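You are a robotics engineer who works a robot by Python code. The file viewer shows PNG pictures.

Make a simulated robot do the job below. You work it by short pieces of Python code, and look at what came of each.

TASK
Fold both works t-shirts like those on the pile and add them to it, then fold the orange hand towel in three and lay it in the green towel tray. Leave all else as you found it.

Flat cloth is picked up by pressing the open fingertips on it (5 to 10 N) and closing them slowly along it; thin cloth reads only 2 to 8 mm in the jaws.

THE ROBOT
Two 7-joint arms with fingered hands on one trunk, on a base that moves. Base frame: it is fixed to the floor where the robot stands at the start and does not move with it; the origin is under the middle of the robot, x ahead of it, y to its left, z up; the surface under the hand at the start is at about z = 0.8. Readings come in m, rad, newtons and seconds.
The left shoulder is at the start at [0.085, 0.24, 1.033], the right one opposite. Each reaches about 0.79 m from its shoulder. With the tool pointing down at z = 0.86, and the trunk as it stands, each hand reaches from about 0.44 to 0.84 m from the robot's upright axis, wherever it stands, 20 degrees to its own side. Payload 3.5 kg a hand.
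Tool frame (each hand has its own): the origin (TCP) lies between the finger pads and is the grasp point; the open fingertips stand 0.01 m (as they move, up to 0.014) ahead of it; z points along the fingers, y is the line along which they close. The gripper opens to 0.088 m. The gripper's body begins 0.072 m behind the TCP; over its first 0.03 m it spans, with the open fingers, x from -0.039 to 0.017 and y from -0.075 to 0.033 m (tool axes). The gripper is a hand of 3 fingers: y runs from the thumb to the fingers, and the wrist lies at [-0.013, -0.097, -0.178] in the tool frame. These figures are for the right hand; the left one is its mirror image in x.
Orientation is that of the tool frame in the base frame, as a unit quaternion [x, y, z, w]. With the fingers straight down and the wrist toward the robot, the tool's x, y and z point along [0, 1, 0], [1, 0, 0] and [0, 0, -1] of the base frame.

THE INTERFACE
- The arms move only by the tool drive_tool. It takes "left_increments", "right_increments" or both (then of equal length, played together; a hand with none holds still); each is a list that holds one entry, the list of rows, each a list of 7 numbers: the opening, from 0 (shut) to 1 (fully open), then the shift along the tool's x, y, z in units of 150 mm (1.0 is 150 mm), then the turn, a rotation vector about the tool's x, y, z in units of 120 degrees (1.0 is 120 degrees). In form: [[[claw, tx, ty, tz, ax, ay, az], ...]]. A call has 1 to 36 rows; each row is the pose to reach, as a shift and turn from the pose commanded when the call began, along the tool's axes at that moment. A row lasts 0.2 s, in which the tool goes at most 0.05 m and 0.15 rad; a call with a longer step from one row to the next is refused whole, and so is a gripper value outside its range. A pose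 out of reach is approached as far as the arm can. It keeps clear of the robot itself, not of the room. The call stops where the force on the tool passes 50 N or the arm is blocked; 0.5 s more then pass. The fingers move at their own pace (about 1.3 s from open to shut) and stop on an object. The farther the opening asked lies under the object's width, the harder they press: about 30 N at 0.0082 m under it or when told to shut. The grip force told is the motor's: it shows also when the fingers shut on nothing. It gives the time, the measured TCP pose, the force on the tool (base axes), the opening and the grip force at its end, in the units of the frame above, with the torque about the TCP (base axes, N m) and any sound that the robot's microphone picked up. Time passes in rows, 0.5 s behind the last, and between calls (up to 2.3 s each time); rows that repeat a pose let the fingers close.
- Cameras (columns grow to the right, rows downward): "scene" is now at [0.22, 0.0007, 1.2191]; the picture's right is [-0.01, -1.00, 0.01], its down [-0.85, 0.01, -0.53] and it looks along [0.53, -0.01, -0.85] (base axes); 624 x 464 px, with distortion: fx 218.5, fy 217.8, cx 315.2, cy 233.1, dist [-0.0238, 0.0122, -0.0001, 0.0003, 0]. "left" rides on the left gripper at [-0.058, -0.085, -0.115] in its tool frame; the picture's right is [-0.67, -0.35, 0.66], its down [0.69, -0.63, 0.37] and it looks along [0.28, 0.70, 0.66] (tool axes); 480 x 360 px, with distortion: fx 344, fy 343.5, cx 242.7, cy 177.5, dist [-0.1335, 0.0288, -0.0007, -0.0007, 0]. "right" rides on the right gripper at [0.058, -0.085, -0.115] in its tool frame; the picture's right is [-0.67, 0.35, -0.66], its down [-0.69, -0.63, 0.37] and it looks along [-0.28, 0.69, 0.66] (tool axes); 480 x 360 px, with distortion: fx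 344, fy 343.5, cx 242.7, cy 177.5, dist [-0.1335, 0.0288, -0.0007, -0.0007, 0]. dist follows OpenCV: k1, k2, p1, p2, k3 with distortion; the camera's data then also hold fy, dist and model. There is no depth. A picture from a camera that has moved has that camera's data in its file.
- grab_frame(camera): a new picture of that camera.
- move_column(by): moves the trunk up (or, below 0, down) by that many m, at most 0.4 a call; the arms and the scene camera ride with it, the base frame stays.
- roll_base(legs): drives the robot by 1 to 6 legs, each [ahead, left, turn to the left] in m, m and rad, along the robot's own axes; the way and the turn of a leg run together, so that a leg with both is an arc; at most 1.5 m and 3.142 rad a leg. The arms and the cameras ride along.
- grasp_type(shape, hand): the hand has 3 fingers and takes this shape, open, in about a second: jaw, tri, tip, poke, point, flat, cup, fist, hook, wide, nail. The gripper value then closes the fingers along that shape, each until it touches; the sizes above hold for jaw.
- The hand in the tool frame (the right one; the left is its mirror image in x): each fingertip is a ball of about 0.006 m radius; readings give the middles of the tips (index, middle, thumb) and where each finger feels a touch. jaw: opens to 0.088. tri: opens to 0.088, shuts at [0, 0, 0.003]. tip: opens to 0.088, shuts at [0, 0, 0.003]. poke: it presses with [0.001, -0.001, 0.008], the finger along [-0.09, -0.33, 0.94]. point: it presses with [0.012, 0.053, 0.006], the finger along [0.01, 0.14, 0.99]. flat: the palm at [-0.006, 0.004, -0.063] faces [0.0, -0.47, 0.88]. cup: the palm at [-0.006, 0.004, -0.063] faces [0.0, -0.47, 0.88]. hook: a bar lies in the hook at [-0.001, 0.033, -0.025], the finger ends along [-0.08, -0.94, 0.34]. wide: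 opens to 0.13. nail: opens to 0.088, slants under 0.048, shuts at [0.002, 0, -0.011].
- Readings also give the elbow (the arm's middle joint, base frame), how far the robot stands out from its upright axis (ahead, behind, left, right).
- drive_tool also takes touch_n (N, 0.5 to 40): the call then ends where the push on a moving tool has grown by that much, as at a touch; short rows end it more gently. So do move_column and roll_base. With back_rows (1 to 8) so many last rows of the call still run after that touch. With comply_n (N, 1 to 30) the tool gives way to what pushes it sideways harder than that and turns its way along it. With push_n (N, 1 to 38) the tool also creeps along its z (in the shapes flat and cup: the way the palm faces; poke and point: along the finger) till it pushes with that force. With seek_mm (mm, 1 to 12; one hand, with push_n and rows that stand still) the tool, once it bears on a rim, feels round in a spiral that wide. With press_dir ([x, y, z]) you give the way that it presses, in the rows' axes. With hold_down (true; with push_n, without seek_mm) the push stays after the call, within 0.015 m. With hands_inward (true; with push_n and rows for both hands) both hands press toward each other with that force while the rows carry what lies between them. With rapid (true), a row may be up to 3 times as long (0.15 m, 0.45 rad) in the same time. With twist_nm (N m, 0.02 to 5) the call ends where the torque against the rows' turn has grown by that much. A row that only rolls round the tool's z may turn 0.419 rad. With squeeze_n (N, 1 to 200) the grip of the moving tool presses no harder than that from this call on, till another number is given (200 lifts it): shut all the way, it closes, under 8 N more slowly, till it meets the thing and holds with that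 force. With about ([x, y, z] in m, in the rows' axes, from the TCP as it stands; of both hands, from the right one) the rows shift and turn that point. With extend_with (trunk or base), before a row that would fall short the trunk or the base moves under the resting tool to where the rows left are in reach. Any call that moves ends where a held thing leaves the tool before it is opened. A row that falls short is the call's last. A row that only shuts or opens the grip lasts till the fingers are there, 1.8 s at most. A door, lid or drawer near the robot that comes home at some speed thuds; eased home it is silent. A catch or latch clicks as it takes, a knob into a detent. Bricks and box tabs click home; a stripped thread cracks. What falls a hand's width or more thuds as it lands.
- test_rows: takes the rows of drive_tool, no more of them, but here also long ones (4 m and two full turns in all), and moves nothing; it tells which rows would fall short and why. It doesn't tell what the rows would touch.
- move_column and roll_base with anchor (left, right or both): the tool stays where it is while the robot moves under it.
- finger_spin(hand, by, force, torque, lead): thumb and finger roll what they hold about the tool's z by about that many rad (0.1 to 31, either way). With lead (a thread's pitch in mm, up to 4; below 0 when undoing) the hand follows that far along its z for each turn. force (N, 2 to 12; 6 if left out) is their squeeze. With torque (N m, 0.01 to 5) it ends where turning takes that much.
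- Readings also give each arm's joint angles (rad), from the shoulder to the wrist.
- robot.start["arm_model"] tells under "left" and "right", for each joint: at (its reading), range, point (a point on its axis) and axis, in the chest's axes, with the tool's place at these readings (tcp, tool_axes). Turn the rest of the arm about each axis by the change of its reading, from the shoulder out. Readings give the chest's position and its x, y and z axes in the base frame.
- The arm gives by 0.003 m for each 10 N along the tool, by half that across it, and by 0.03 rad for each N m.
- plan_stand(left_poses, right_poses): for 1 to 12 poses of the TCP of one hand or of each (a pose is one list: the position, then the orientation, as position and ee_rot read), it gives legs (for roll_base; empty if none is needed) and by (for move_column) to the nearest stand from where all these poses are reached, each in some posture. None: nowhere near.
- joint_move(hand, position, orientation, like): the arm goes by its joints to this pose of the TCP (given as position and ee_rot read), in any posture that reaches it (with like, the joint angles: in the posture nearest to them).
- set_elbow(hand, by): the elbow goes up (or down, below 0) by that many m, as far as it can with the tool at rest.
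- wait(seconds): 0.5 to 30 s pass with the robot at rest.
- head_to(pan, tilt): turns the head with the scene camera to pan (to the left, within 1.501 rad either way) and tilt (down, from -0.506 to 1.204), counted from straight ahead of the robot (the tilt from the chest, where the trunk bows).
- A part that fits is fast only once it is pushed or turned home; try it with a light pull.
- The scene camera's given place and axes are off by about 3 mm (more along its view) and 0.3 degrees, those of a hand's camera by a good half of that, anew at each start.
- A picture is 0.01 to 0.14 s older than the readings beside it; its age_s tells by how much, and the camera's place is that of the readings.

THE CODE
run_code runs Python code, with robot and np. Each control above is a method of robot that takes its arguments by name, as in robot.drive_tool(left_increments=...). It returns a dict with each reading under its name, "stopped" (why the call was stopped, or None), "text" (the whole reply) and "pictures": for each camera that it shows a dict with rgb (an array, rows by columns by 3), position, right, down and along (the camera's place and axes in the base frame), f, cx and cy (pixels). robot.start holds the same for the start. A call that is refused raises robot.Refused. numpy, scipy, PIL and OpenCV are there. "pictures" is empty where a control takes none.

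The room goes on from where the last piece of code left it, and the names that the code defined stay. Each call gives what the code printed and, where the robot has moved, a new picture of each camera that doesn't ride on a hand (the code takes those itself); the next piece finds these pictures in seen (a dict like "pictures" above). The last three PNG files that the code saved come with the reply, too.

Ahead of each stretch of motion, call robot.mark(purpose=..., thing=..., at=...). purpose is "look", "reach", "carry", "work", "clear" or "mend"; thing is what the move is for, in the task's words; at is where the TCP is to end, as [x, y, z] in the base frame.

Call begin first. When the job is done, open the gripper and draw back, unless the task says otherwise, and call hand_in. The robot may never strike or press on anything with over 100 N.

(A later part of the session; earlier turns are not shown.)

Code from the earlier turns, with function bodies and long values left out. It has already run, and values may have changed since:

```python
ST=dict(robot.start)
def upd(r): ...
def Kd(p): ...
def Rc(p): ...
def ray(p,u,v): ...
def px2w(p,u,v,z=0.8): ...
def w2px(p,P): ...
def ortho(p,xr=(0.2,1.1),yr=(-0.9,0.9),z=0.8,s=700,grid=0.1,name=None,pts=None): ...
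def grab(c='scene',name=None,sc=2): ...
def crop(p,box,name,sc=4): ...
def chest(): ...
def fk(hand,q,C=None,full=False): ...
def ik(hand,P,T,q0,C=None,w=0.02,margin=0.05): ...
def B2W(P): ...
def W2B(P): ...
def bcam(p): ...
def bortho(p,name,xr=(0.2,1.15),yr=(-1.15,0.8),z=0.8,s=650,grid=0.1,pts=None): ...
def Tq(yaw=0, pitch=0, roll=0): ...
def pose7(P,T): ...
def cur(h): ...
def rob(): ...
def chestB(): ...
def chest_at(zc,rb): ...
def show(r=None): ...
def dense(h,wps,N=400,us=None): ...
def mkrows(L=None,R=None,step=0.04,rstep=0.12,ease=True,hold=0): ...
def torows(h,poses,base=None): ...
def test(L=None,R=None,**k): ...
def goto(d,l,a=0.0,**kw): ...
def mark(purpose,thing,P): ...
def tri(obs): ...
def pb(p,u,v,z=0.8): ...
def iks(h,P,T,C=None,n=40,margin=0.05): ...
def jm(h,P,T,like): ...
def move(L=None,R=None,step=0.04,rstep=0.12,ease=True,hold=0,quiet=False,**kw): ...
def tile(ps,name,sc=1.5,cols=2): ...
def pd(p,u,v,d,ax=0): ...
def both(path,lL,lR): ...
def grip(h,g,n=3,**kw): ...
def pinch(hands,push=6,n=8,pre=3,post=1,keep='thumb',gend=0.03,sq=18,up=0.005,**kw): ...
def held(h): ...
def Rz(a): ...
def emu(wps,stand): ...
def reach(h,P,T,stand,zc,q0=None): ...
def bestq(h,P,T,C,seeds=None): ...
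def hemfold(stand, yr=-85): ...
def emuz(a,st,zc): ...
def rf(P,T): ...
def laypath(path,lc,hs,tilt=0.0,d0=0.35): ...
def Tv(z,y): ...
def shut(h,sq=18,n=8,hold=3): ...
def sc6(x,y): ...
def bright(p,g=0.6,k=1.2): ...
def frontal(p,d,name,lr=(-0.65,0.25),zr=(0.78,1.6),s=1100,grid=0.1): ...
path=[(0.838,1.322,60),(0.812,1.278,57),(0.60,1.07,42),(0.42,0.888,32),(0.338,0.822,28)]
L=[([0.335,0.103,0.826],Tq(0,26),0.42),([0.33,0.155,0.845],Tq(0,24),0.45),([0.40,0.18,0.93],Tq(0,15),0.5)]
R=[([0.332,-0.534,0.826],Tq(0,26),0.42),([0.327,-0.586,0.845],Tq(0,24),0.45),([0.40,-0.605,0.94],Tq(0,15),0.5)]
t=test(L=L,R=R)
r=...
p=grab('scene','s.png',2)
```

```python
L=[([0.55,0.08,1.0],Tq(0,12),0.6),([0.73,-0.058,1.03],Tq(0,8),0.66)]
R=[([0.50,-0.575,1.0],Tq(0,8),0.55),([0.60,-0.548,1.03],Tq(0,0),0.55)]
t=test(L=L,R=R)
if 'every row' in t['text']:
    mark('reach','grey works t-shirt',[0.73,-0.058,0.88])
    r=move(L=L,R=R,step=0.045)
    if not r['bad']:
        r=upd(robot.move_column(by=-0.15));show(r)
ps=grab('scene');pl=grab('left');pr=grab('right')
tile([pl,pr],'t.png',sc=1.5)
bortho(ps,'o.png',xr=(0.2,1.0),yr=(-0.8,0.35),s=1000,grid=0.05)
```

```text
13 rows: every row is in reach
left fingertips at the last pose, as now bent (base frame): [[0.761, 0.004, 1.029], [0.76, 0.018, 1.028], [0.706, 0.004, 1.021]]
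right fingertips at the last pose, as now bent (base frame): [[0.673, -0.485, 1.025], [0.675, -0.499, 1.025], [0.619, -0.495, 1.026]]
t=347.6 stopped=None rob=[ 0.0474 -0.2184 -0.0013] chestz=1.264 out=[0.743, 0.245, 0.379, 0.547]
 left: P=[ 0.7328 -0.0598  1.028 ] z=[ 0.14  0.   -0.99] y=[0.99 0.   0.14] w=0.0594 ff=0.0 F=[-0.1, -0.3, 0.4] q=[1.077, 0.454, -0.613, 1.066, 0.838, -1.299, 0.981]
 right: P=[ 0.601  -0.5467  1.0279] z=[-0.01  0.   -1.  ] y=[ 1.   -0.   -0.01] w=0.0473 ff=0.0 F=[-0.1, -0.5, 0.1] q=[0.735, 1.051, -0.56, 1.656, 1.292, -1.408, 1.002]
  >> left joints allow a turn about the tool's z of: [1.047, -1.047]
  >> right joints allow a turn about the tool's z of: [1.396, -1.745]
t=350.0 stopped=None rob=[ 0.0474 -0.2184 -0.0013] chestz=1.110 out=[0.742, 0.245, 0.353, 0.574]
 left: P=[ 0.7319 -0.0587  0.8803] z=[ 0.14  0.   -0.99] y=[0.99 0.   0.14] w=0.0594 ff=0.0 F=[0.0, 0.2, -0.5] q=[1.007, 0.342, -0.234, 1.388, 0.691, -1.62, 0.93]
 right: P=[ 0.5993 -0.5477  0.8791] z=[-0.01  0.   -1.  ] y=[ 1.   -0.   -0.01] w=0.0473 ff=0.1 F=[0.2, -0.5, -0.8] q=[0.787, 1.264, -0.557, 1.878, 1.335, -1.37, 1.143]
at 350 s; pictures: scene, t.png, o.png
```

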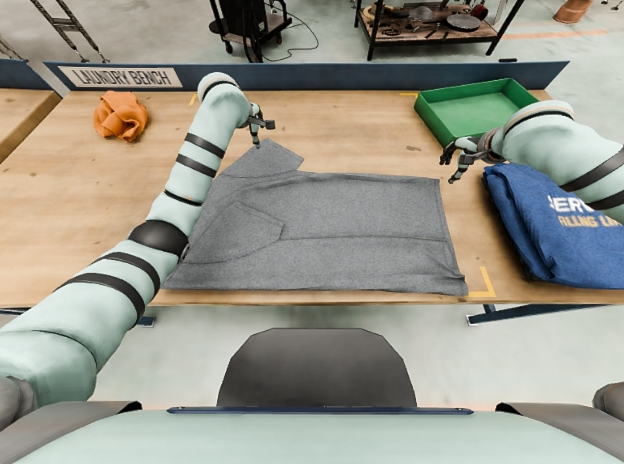

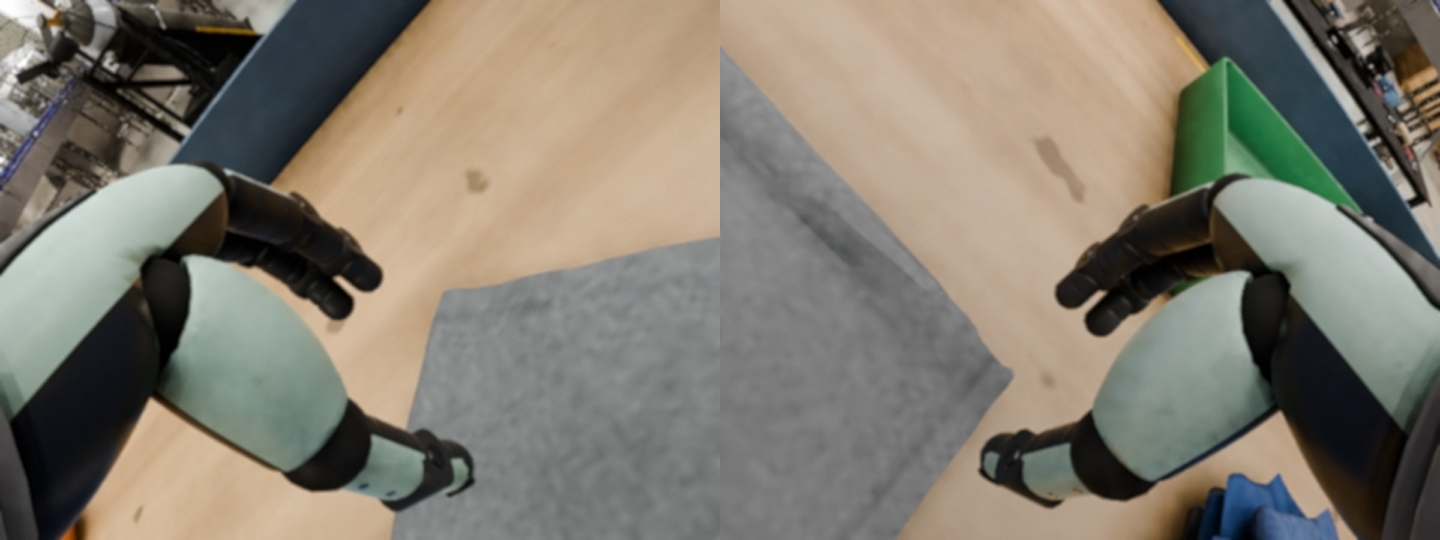

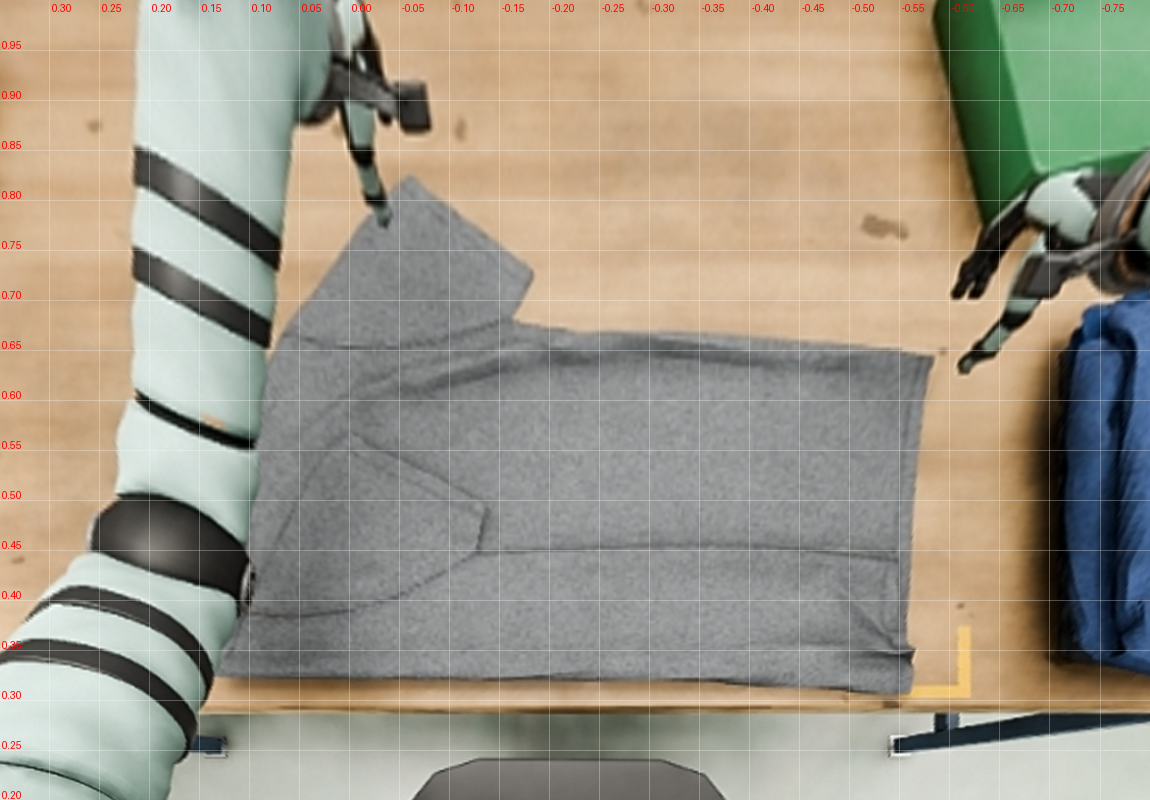

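```python
print('sleeve tip',pb(pl,445/1.5,291/1.5,0.805))
print('hem corner',pb(pr,(1013-720)/1.5,373/1.5,0.805), pb(pr,(950-720)/1.5,300/1.5,0.808), pb(pr,(800-720)/1.5,135/1.5,0.805),pb(pr,(900-720)/1.5,538/1.5,0.805))
bortho(pr,'o.png',xr=(0.52,0.72),yr=(-0.62,-0.35),z=0.806,s=3000,grid=0.02)
bortho(pl,'o2.png',xr=(0.66,0.86),yr=(-0.2,0.05),z=0.805,s=3000,grid=0.02)
```

```text
sleeve tip [ 0.8149 -0.0622  0.805 ]
hem corner [ 0.6327 -0.5642  0.805 ] [ 0.6373 -0.5211  0.808 ] [ 0.6484 -0.4295  0.805 ] [ 0.5509 -0.5583  0.805 ]
at 350 s; pictures: o.png, o2.png
```

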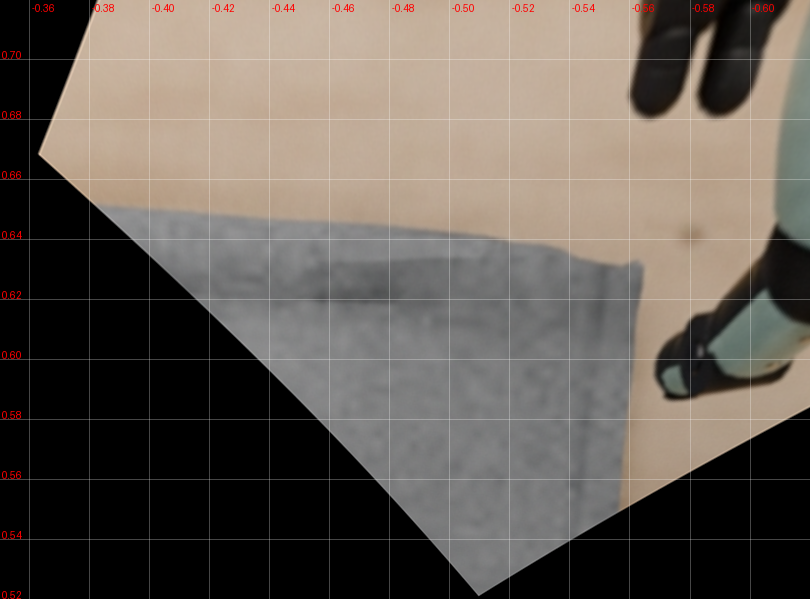

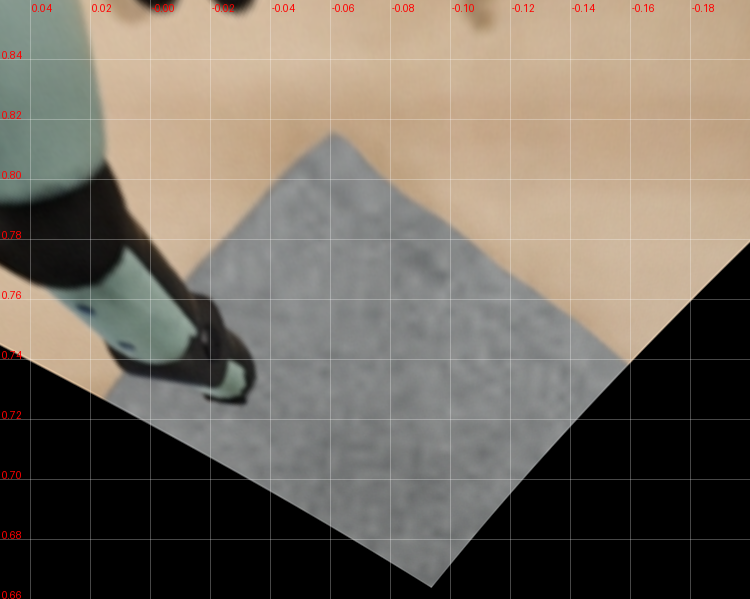

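```python
for pit in (0,3,5):
    L=[([0.762,-0.062,0.84],Tq(0,pit),0.62),([0.766,-0.062,0.815],Tq(0,pit),0.62)]
    R=[([0.612,-0.538,0.84],Tq(0,0),0.52),([0.613,-0.538,0.815],Tq(0,0),0.52)]
    t=test(L=L,R=R)
    if 'every row' in t['text']: break
else: raise SystemExit
mark('reach','grey works t-shirt',[0.766,-0.062,0.815])
r=move(L=L,R=R,step=0.025)
if not r['bad']:
    mark('work','grey works t-shirt',[0.742,-0.062,0.812])
    r=pinch(['left','right'],push=6,n=8,pre=3,keep='thumb',sq=20)
    print(held('left'));print(held('right'))
pl=grab('left');pr=grab('right');tile([pl,pr],'t.png',sc=1.5)
```

```text
2 rows: every row is in reach
left fingertips at the last pose, as now bent (base frame): [[0.802, 0.004, 0.809], [0.801, 0.018, 0.81], [0.733, 0.003, 0.81]]
right fingertips at the last pose, as now bent (base frame): [[0.689, -0.474, 0.81], [0.69, -0.488, 0.811], [0.628, -0.484, 0.812]]
t=352.1 stopped=None rob=[ 0.0474 -0.2184 -0.0013] chestz=1.110 out=[0.78, 0.245, 0.328, 0.558]
 left: P=[ 0.7642 -0.0625  0.813 ] z=[ 0. -0. -1.] y=[1. 0. 0.] w=0.0562 ff=0.1 F=[0.6, -0.6, 0.3] q=[1.143, 0.297, -0.279, 0.927, 0.677, -1.37, 0.78]
 right: P=[ 0.6144 -0.5378  0.814 ] z=[-0. -0. -1.] y=[ 1.    0.01 -0.  ] w=0.0461 ff=0.0 F=[0.2, 0.7, -0.8] q=[0.742, 1.129, -0.616, 1.768, 1.148, -1.265, 1.091]
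  >> left joints allow a turn about the tool's z of: [0.698, -0.698]
  >> right joints allow a turn about the tool's z of: [1.396, -2.269]
closed: [('left', 0.0079, 20.4, [0.7, 2.7, 8.4], array([ 0.738 , -0.0611,  0.8104])), ('right', 0.0043, 11.6, [-0.7, -0.5, 3.9], array([ 0.5933, -0.5381,  0.8114]))] None
left: w=0.0079 ff=20.4 gap=0.0116 tips=[[-0.0071, 0.0089, 0.0029], [0.0085, 0.0071, 0.0021], [-0.0035, -0.0036, -0.0001]]
right: w=0.0043 ff=11.6 gap=0.0126 tips=[[0.0056, 0.0046, 0.0036], [-0.0091, 0.0061, 0.0031], [0.0002, -0.0072, 0.0012]]
at 356 s; pictures: scene, t.png
```

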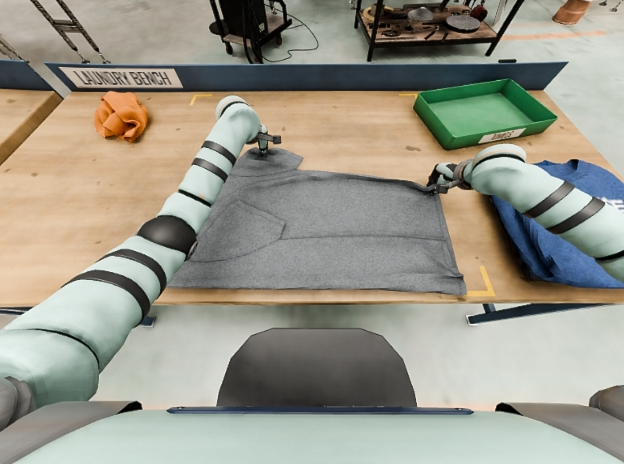

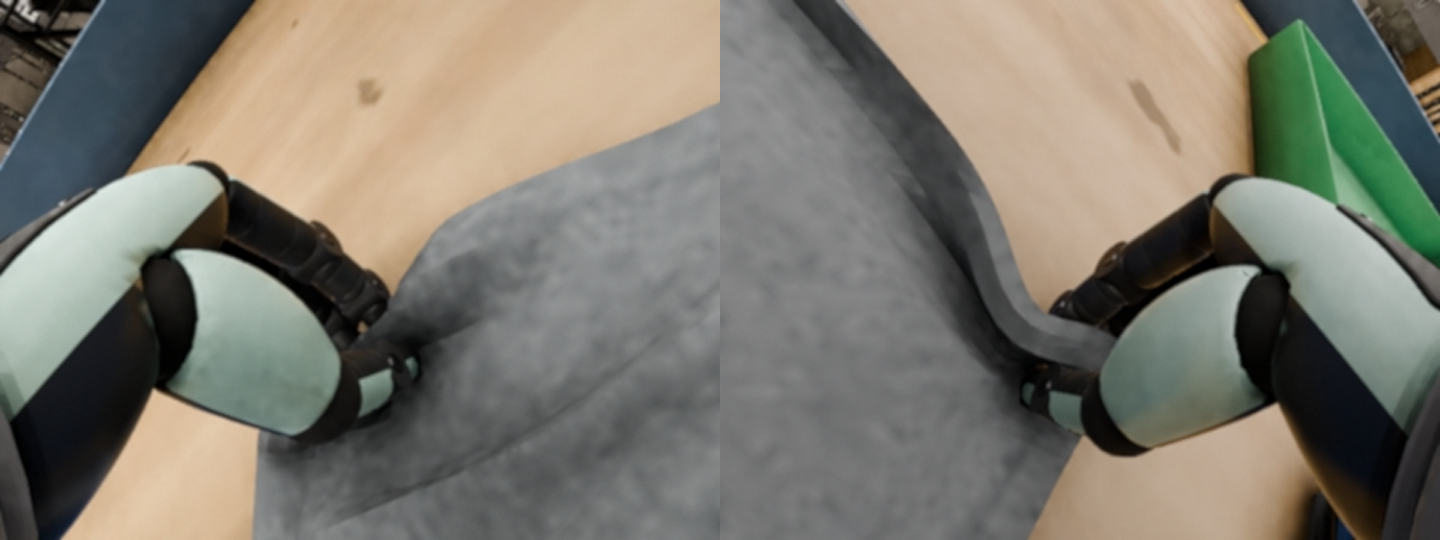

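```python
L=[([0.725,-0.062,0.85],Tq(0,4)),([0.67,-0.062,0.885],Tq(0,8)),([0.60,-0.062,0.892],Tq(0,14))]
R=[([0.589,-0.539,0.826],Tq(0,0)),([0.579,-0.540,0.84],Tq(0,0)),([0.566,-0.541,0.848],Tq(0,0))]
t=test(L=L,R=R)
if 'every row' in t['text']:
    mark('work','grey works t-shirt',[0.41,-0.062,0.83])
    r=move(L=L,R=R,step=0.03)
    print(held('left'));print(held('right'))
    if not r['bad']:
        r=upd(robot.move_column(by=0.06,anchor='right'));show(r)
ps=grab('scene','s.png',2);pl=grab('left');pr=grab('right');tile([pl,pr],'t.png',sc=1.5)
```

```text
7 rows: every row is in reach
left fingertips at the last pose, as now bent (base frame): [[0.615, -0.009, 0.89], [0.611, 0.001, 0.89], [0.603, -0.01, 0.889]]
right fingertips at the last pose, as now bent (base frame): [[0.616, -0.483, 0.841], [0.617, -0.497, 0.841], [0.604, -0.489, 0.842]]
t=358.6 stopped=stopped in row 8 (left hand): the arm was blocked (forearm on something outside); the commanded pose is now the measured one rob=[ 0.0475 -0.2184 -0.0013] chestz=1.109 out=[0.595, 0.245, 0.386, 0.582]
 left: P=[ 0.6075 -0.0624  0.8937] z=[ 0.24  0.   -0.97] y=[ 0.97 -0.    0.24] w=0.0026 ff=19.9 F=[0.1, -0.4, -1.1] q=[0.689, 0.382, -0.278, 2.044, 0.728, -1.941, 1.19]
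 right: P=[ 0.5658 -0.541   0.8443] z=[-0. -0. -1.] y=[ 1. -0. -0.] w=0.0 ff=19.9 F=[-0.5, 0.5, -0.7] q=[0.651, 1.285, -0.553, 1.995, 1.206, -1.316, 1.225]
  >> left joints allow a turn about the tool's z of: [5.236, -1.222]
  >> right joints allow a turn about the tool's z of: [1.222, -2.618]
  >> the left forearm leant on something, up to 43 N
  >> hardest press of base, trunk or arm so far: 38 N
  >> stops so far: 1
  >> stopped in row 8 (left hand): the arm was blocked (forearm on something outside); the commanded pose is now the measured one
left: w=0.0026 ff=19.9 gap=0.0112 tips=[[-0.0057, 0.0094, 0.004], [0.0085, 0.0046, 0.0016], [-0.0038, -0.0042, 0.0018]]
right: w=0.0 ff=19.9 gap=0.0118 tips=[[0.0058, 0.0031, 0.0031], [-0.0069, 0.0034, 0.0028], [-0.0001, -0.0085, 0.0022]]
at 360 s; hardest press of base, trunk or arm so far: 38 N; pictures: scene, s.png, t.png
```

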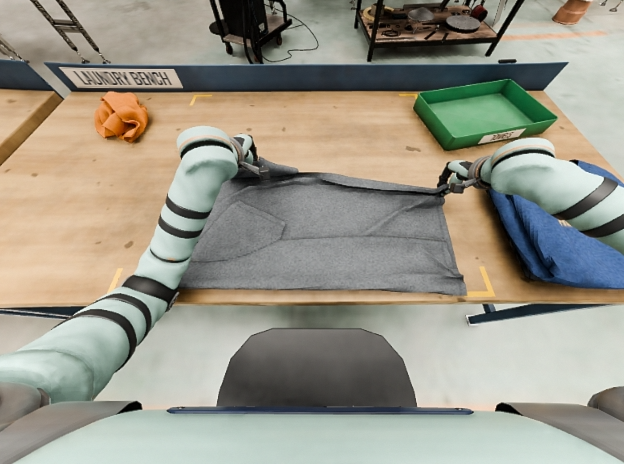

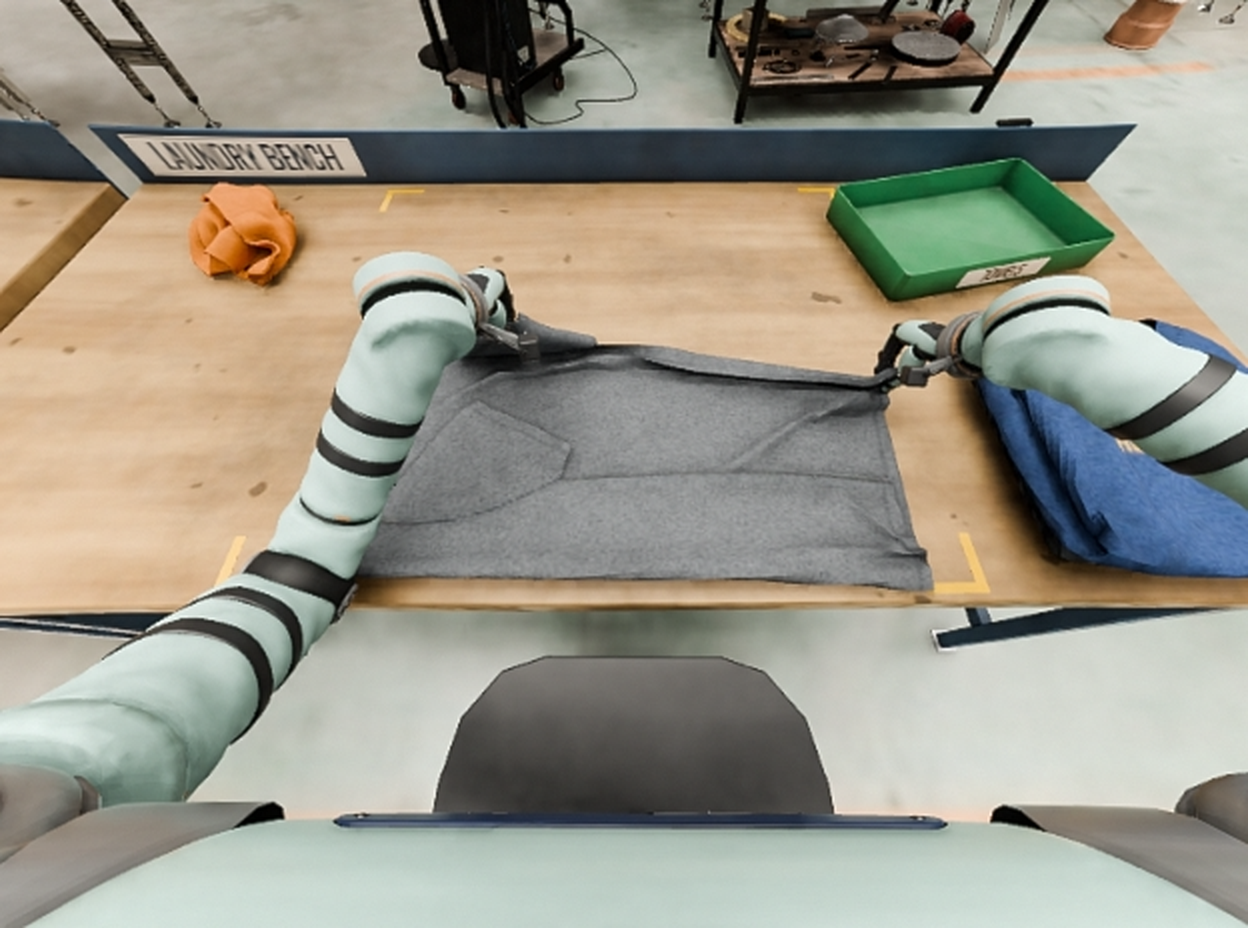

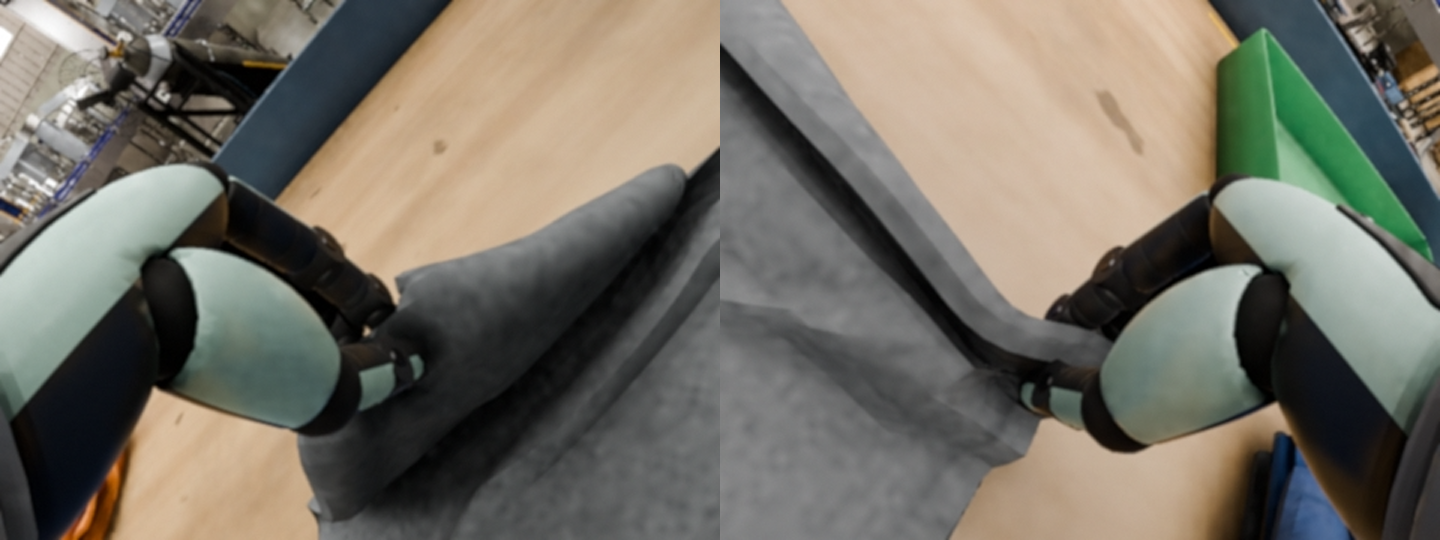

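```python
print({k:v for k,v in ST.items() if 'elbow' in k})
print(W2B(ST['left_elbow']),W2B(ST['right_elbow']))
print(r['text'][-1500:])
```

```text
{'left_elbow': [0.2861, 0.1279, 0.8697], 'right_elbow': [0.2992, -0.7013, 1.0355]}
[0.2963 0.1022 0.8697] [ 0.2362 -0.725   1.0355]
 -0.0086, 0.8937]
left_ee_rot: [0.67, 0.732, 0.09, 0.081]
left_contact_force: [0.1, -0.4, -1.1]
left_ft_torque: [-0.02, 0.01, -0.03]
left_grip_width: 0.0026
left_finger_force: 19.9
left_shape: jaw
left_fingertips: [[-0.0057, 0.0094, 0.004], [0.0085, 0.0046, 0.0016], [-0.0038, -0.0042, 0.0018]]
left_joint angles: [0.689, 0.382, -0.278, 2.044, 0.728, -1.941, 1.19]
left_elbow: [0.2861, 0.1279, 0.8697]
right_position: [0.6113, -0.489, 0.8443]
right_ee_rot: [0.675, 0.737, -0.001, 0.001]
right_contact_force: [-0.5, 0.5, -0.7]
right_ft_torque: [-0.03, 0.01, 0.0]
right_grip_width: 0.0
right_finger_force: 19.9
right_shape: jaw
right_fingertips: [[0.0058, 0.0031, 0.0031], [-0.0069, 0.0034, 0.0028], [-0.0001, -0.0085, 0.0022]]
right_joint angles: [0.651, 1.285, -0.553, 1.995, 1.206, -1.316, 1.225]
right_elbow: [0.2992, -0.7013, 1.0355]
left joints allow a turn about the tool's z of: [5.236, -1.222]
right joints allow a turn about the tool's z of: [1.222, -2.618]
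the left forearm leant on something, up to 43 N
trunk travel left (down, up): [-0.189, 0.265]
robot x, y, heading: [0.0666, -0.2134, 0.087]
stands out: [0.595, 0.245, 0.386, 0.582]
chest position: [0.0924, -0.2113, 1.1092]
chest axes: [[0.9786, 0.0835, -0.1881], [-0.0849, 0.9964, 0.0009], [0.1875, 0.0151, 0.9822]]
head pan, tilt: [0.0, 0.899]
hardest press of base, trunk or arm so far: 38 N
stops so far: 1
stopped in row 8 (left hand): the arm was blocked (forearm on something outside); the commanded pose is now the measured one
at 360 s; hardest press of base, trunk or arm so far: 38 N; pictures: none, as the robot has not moved
```

```python
mark('mend','grey works t-shirt',[0.607,-0.062,0.953])
r=upd(robot.move_column(by=0.06,anchor='right'));show(r)
print(W2B(ST['left_elbow']))
if not r['stopped']:
    r=upd(robot.set_elbow(hand='left',by=0.09));show(r)
print(W2B(ST['left_elbow']),held('left'),held('right'))
L=[([0.545,-0.062,0.945],Tq(0,18)),([0.48,-0.062,0.912],Tq(0,23)),([0.43,-0.062,0.862],Tq(0,27)),([0.412,-0.062,0.832],Tq(0,28))]
R=[([0.560,-0.542,0.842],Tq(0,0)),([0.555,-0.543,0.838],Tq(0,0)),([0.552,-0.544,0.832],Tq(0,0)),([0.552,-0.544,0.826],Tq(0,0))]
t=test(L=L,R=R)
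ps=grab('scene','s.png',2)
```

```text
t=361.8 stopped=None rob=[ 0.0474 -0.2184 -0.0013] chestz=1.172 out=[0.596, 0.245, 0.3, 0.563]
 left: P=[ 0.6068 -0.0625  0.9533] z=[ 0.25 -0.   -0.97] y=[ 0.97 -0.    0.25] w=0.0026 ff=19.9 F=[-0.5, -0.2, 0.6] q=[0.599, 0.031, -0.047, 1.941, 0.475, -1.838, 0.777]
 right: P=[ 0.5683 -0.5414  0.8441] z=[-0. -0. -1.] y=[ 1. -0. -0.] w=0.0 ff=19.8 F=[0.4, 0.0, 0.1] q=[0.586, 1.114, -0.653, 1.808, 1.037, -1.192, 1.126]
  >> hardest press of base, trunk or arm so far: 38 N
  >> stops so far: 1
[0.2584 0.0106 0.9149]
t=363.3 stopped=None rob=[ 0.0474 -0.2184 -0.0013] chestz=1.173 out=[0.596, 0.245, 0.458, 0.563]
 left: P=[ 0.6082 -0.0605  0.9533] z=[ 0.24 -0.   -0.97] y=[ 0.97 -0.    0.24] w=0.0026 ff=19.6 F=[-0.3, 0.3, -1.1] q=[0.794, 0.677, -0.581, 1.955, 0.834, -1.747, 1.447]
 right: P=[ 0.5677 -0.5405  0.8456] z=[-0. -0. -1.] y=[ 1. -0. -0.] w=0.0 ff=20.7 F=[-0.2, 0.3, 0.2] q=[0.585, 1.115, -0.651, 1.81, 1.037, -1.192, 1.127]
  >> hardest press of base, trunk or arm so far: 38 N
  >> stops so far: 1
[0.3049 0.1664 1.0046] left: w=0.0026 ff=19.6 gap=0.0112 tips=[[-0.0057, 0.0094, 0.004], [0.0085, 0.0046, 0.0016], [-0.0038, -0.0042, 0.0018]] right: w=0.0 ff=20.7 gap=0.0118 tips=[[0.0058, 0.0031, 0.0031], [-0.0069, 0.0034, 0.0028], [-0.0013, -0.0086, 0.002]]
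8 rows: every row is in reach
left fingertips at the last pose, as now bent (base frame): [[0.425, -0.031, 0.834], [0.418, -0.018, 0.834], [0.412, -0.031, 0.831]]
right fingertips at the last pose, as now bent (base frame): [[0.599, -0.488, 0.822], [0.601, -0.5, 0.822], [0.588, -0.495, 0.823]]
at 364 s; hardest press of base, trunk or arm so far: 38 N; pictures: scene, s.png
```

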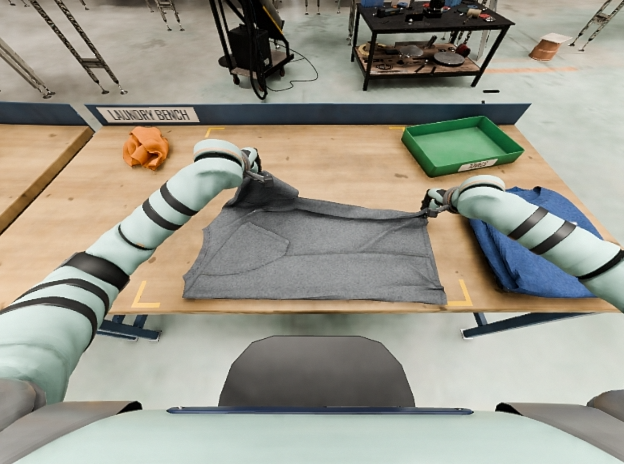

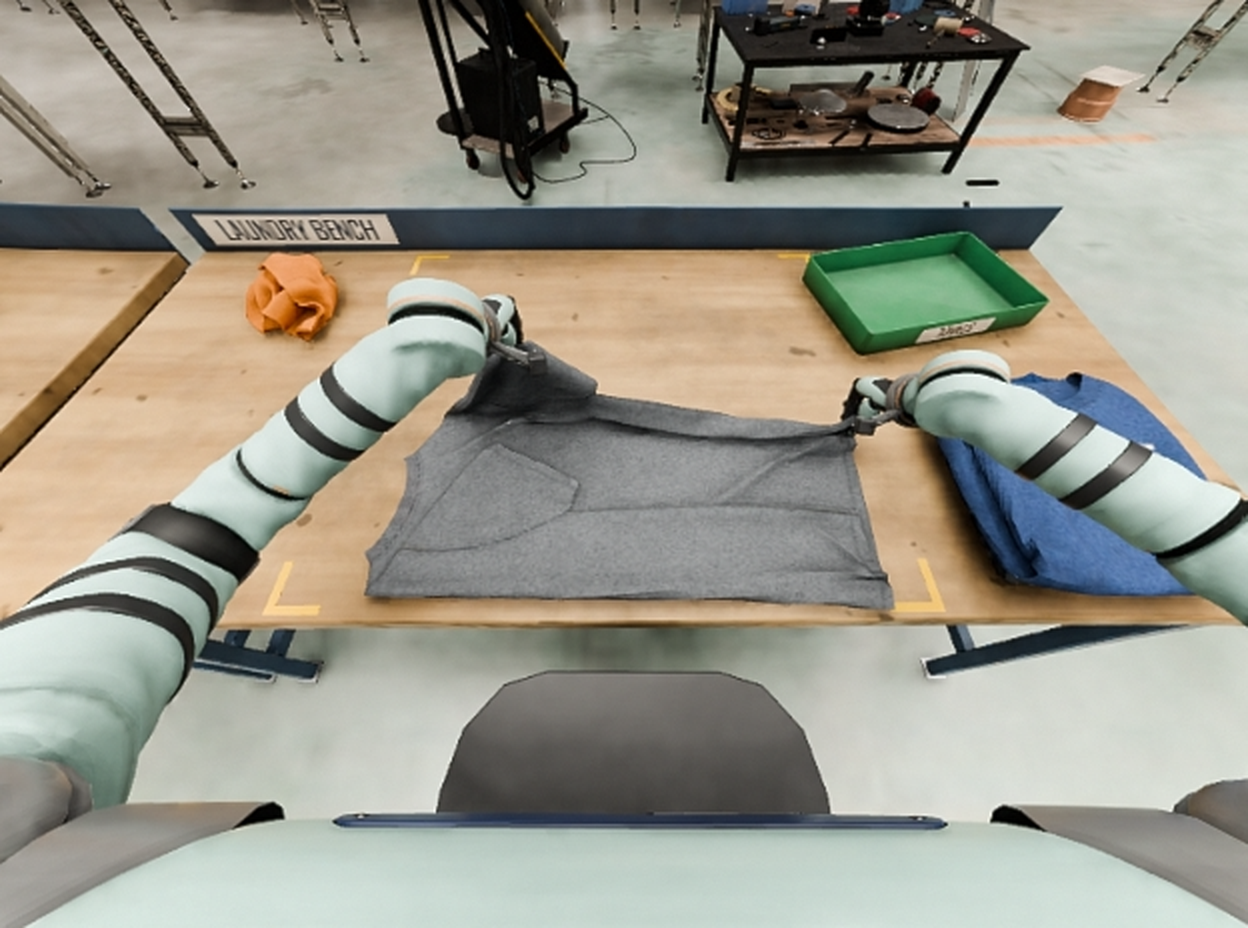

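```python
def elb(): return [W2B(ST[h+'_elbow']).round(3).tolist() for h in ('left','right')]
mark('work','grey works t-shirt',[0.412,-0.062,0.832])
r=move(L=L[:2],R=R[:2],step=0.03);print(elb())
if not r['bad'] and elb()[0][2]>0.93:
    r=move(L=L[2:],R=R[2:],step=0.025);print(elb())
print(held('left'));print(held('right'))
ps=grab('scene','s.png',2);pl=grab('left');pr=grab('right');tile([pl,pr],'t.png',sc=1.5)
bortho(ps,'o.png',xr=(0.2,0.8),yr=(-0.7,0.3),s=1200,grid=0.05,z=0.806)
```

```text
t=365.8 stopped=None rob=[ 0.0474 -0.2184 -0.0013] chestz=1.171 out=[0.55, 0.245, 0.493, 0.567]
 left: P=[ 0.4776 -0.0641  0.9128] z=[ 0.38 -0.   -0.92] y=[0.92 0.   0.38] w=0.0026 ff=20.0 F=[0.2, 0.2, 0.1] q=[0.433, 0.744, -0.73, 2.402, 0.44, -1.815, 1.655]
 right: P=[ 0.5541 -0.5433  0.8379] z=[-0. -0. -1.] y=[ 1. -0. -0.] w=0.0 ff=19.8 F=[0.4, 0.0, 0.3] q=[0.543, 1.131, -0.648, 1.841, 1.007, -1.173, 1.141]
  >> left joints allow a turn about the tool's z of: [6.283, -1.047]
  >> right joints allow a turn about the tool's z of: [1.396, -4.712]
  >> hardest press of base, trunk or arm so far: 38 N
  >> stops so far: 1
[[0.211, 0.201, 0.957], [0.215, -0.706, 1.055]]
t=368.2 stopped=None rob=[ 0.0474 -0.2184 -0.0013] chestz=1.174 out=[0.547, 0.245, 0.509, 0.566]
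 left: P=[ 0.4137 -0.06    0.8331] z=[ 0.47  0.01 -0.88] y=[0.88 0.   0.47] w=0.0026 ff=19.8 F=[0.1, -0.6, 0.0] q=[0.213, 0.805, -1.012, 2.351, -0.154, -1.585, 1.822]
 right: P=[ 0.5515 -0.5446  0.8265] z=[-0. -0. -1.] y=[ 1. -0. -0.] w=0.0 ff=19.6 F=[0.2, 0.1, 0.0] q=[0.524, 1.117, -0.653, 1.827, 0.976, -1.147, 1.134]
  >> left joints allow a turn about the tool's z of: [2.269, -1.222]
  >> right joints allow a turn about the tool's z of: [1.571, -4.538]
  >> hardest press of base, trunk or arm so far: 38 N
  >> stops so far: 1
[[0.141, 0.222, 0.943], [0.211, -0.707, 1.049]]
left: w=0.0026 ff=19.8 gap=0.0096 tips=[[-0.0057, 0.0094, 0.004], [0.0085, 0.0046, 0.0016], [-0.0036, -0.0026, 0.0015]]
right: w=0.0 ff=19.6 gap=0.0118 tips=[[0.0058, 0.0031, 0.0031], [-0.0069, 0.0034, 0.0028], [-0.0013, -0.0086, 0.002]]
at 368 s; hardest press of base, trunk or arm so far: 38 N; pictures: scene, s.png, t.png, o.png
```

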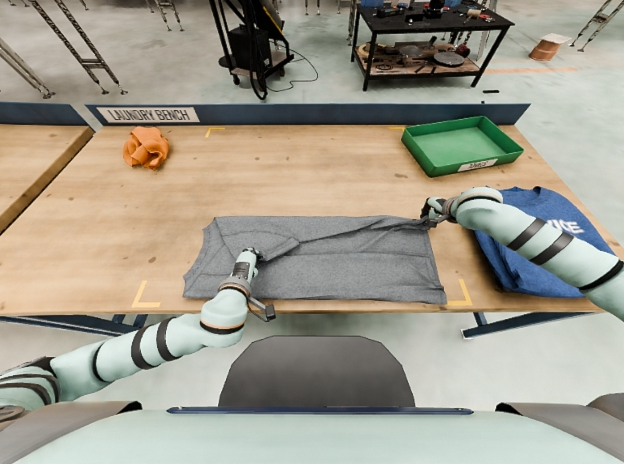

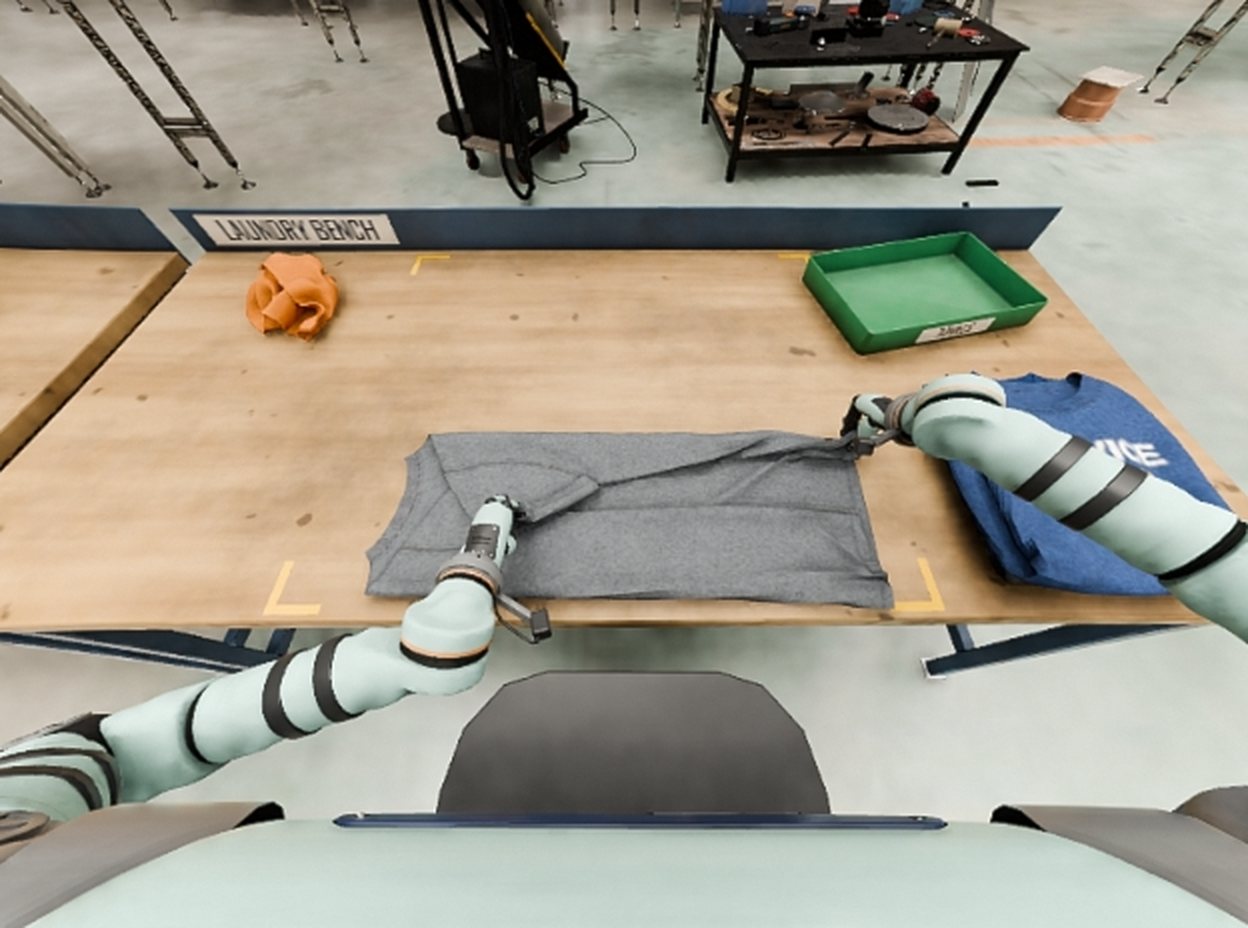

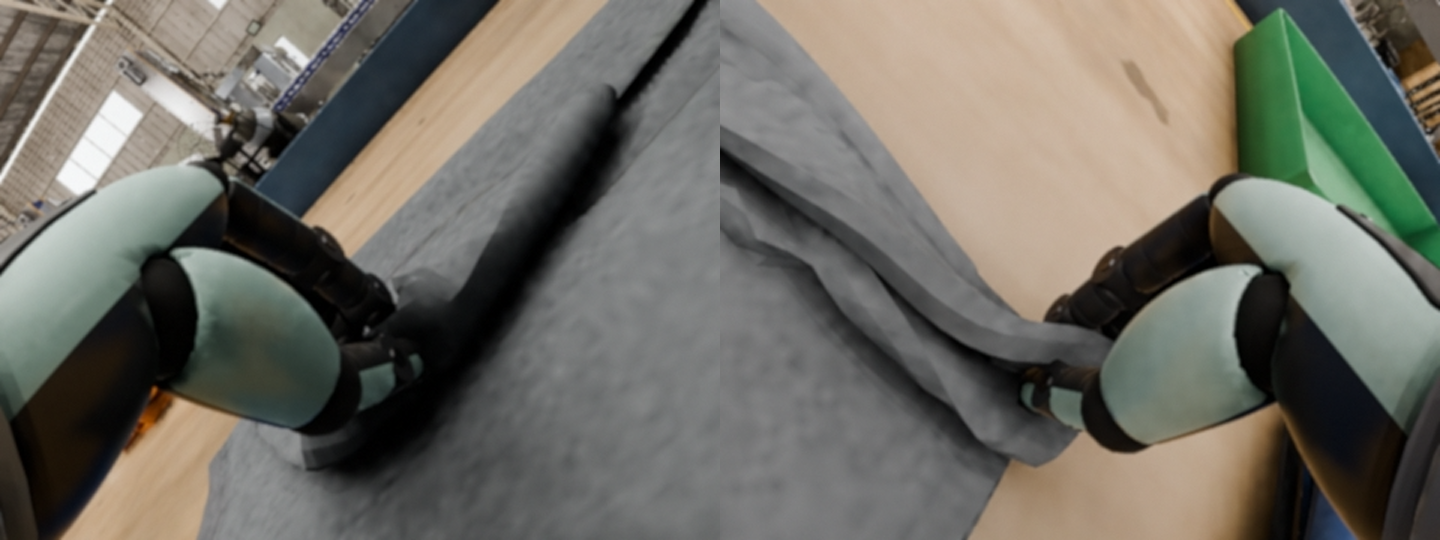

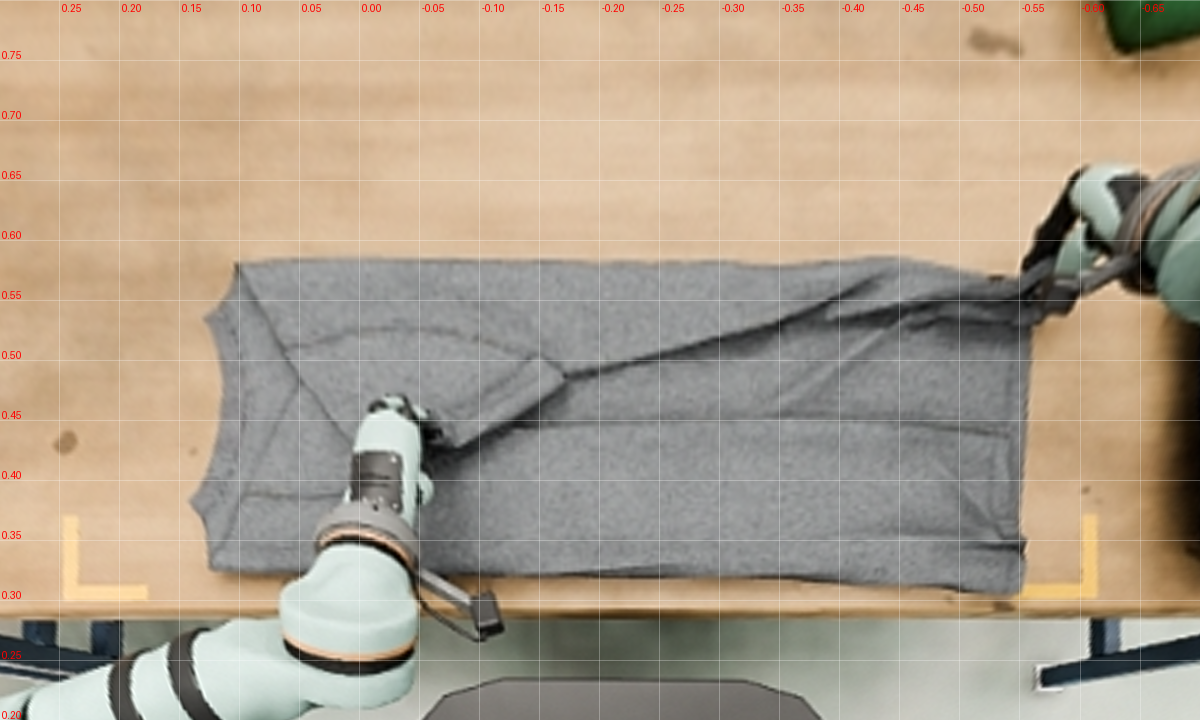

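```python
L=[([0.412,-0.061,0.833],Tq(0,22),0.33),([0.385,-0.061,0.831],Tq(0,12),0.35),([0.345,-0.061,0.829],Tq(0,8),0.35),([0.335,-0.05,0.86],Tq(0,10),0.35)]
R=[([0.549,-0.543,0.826],Tq(0,0),0.33),([0.52,-0.541,0.823],Tq(0,0),0.35),([0.46,-0.539,0.822],Tq(0,0),0.35),([0.44,-0.539,0.86],Tq(0,4),0.35)]
t=test(L=L,R=R)
if 'every row' in t['text']:
    mark('work','grey works t-shirt',[0.335,-0.05,0.86])
    grip(['left','right'],0.3,n=2)
    r=move(L=L,R=R,step=0.02);print(elb())
ps=grab('scene','s.png',2);pl=grab('left');pr=grab('right');tile([pl,pr],'t.png',sc=1.5)
bortho(ps,'o.png',xr=(0.2,0.8),yr=(-0.7,0.3),s=1200,grid=0.05,z=0.806)
```

```text
9 rows: left hand would fall short: row 7, 8, 9 (row 7: joint 4 at its end (1 is at the shoulder); short by 0.007 m and 0.0 rad; the last pose is in reach with the trunk moved by 0.05 m; with extend_with the robot looks for a place from which the rows are in reach)
left fingertips at the last pose, as now bent (base frame): [[0.348, -0.025, 0.857], [0.342, -0.012, 0.858], [0.336, -0.025, 0.857]]
right fingertips at the last pose, as now bent (base frame): [[0.488, -0.492, 0.856], [0.49, -0.504, 0.856], [0.478, -0.499, 0.856]]
at 368 s; hardest press of base, trunk or arm so far: 38 N; pictures: scene, s.png, t.png, o.png
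```

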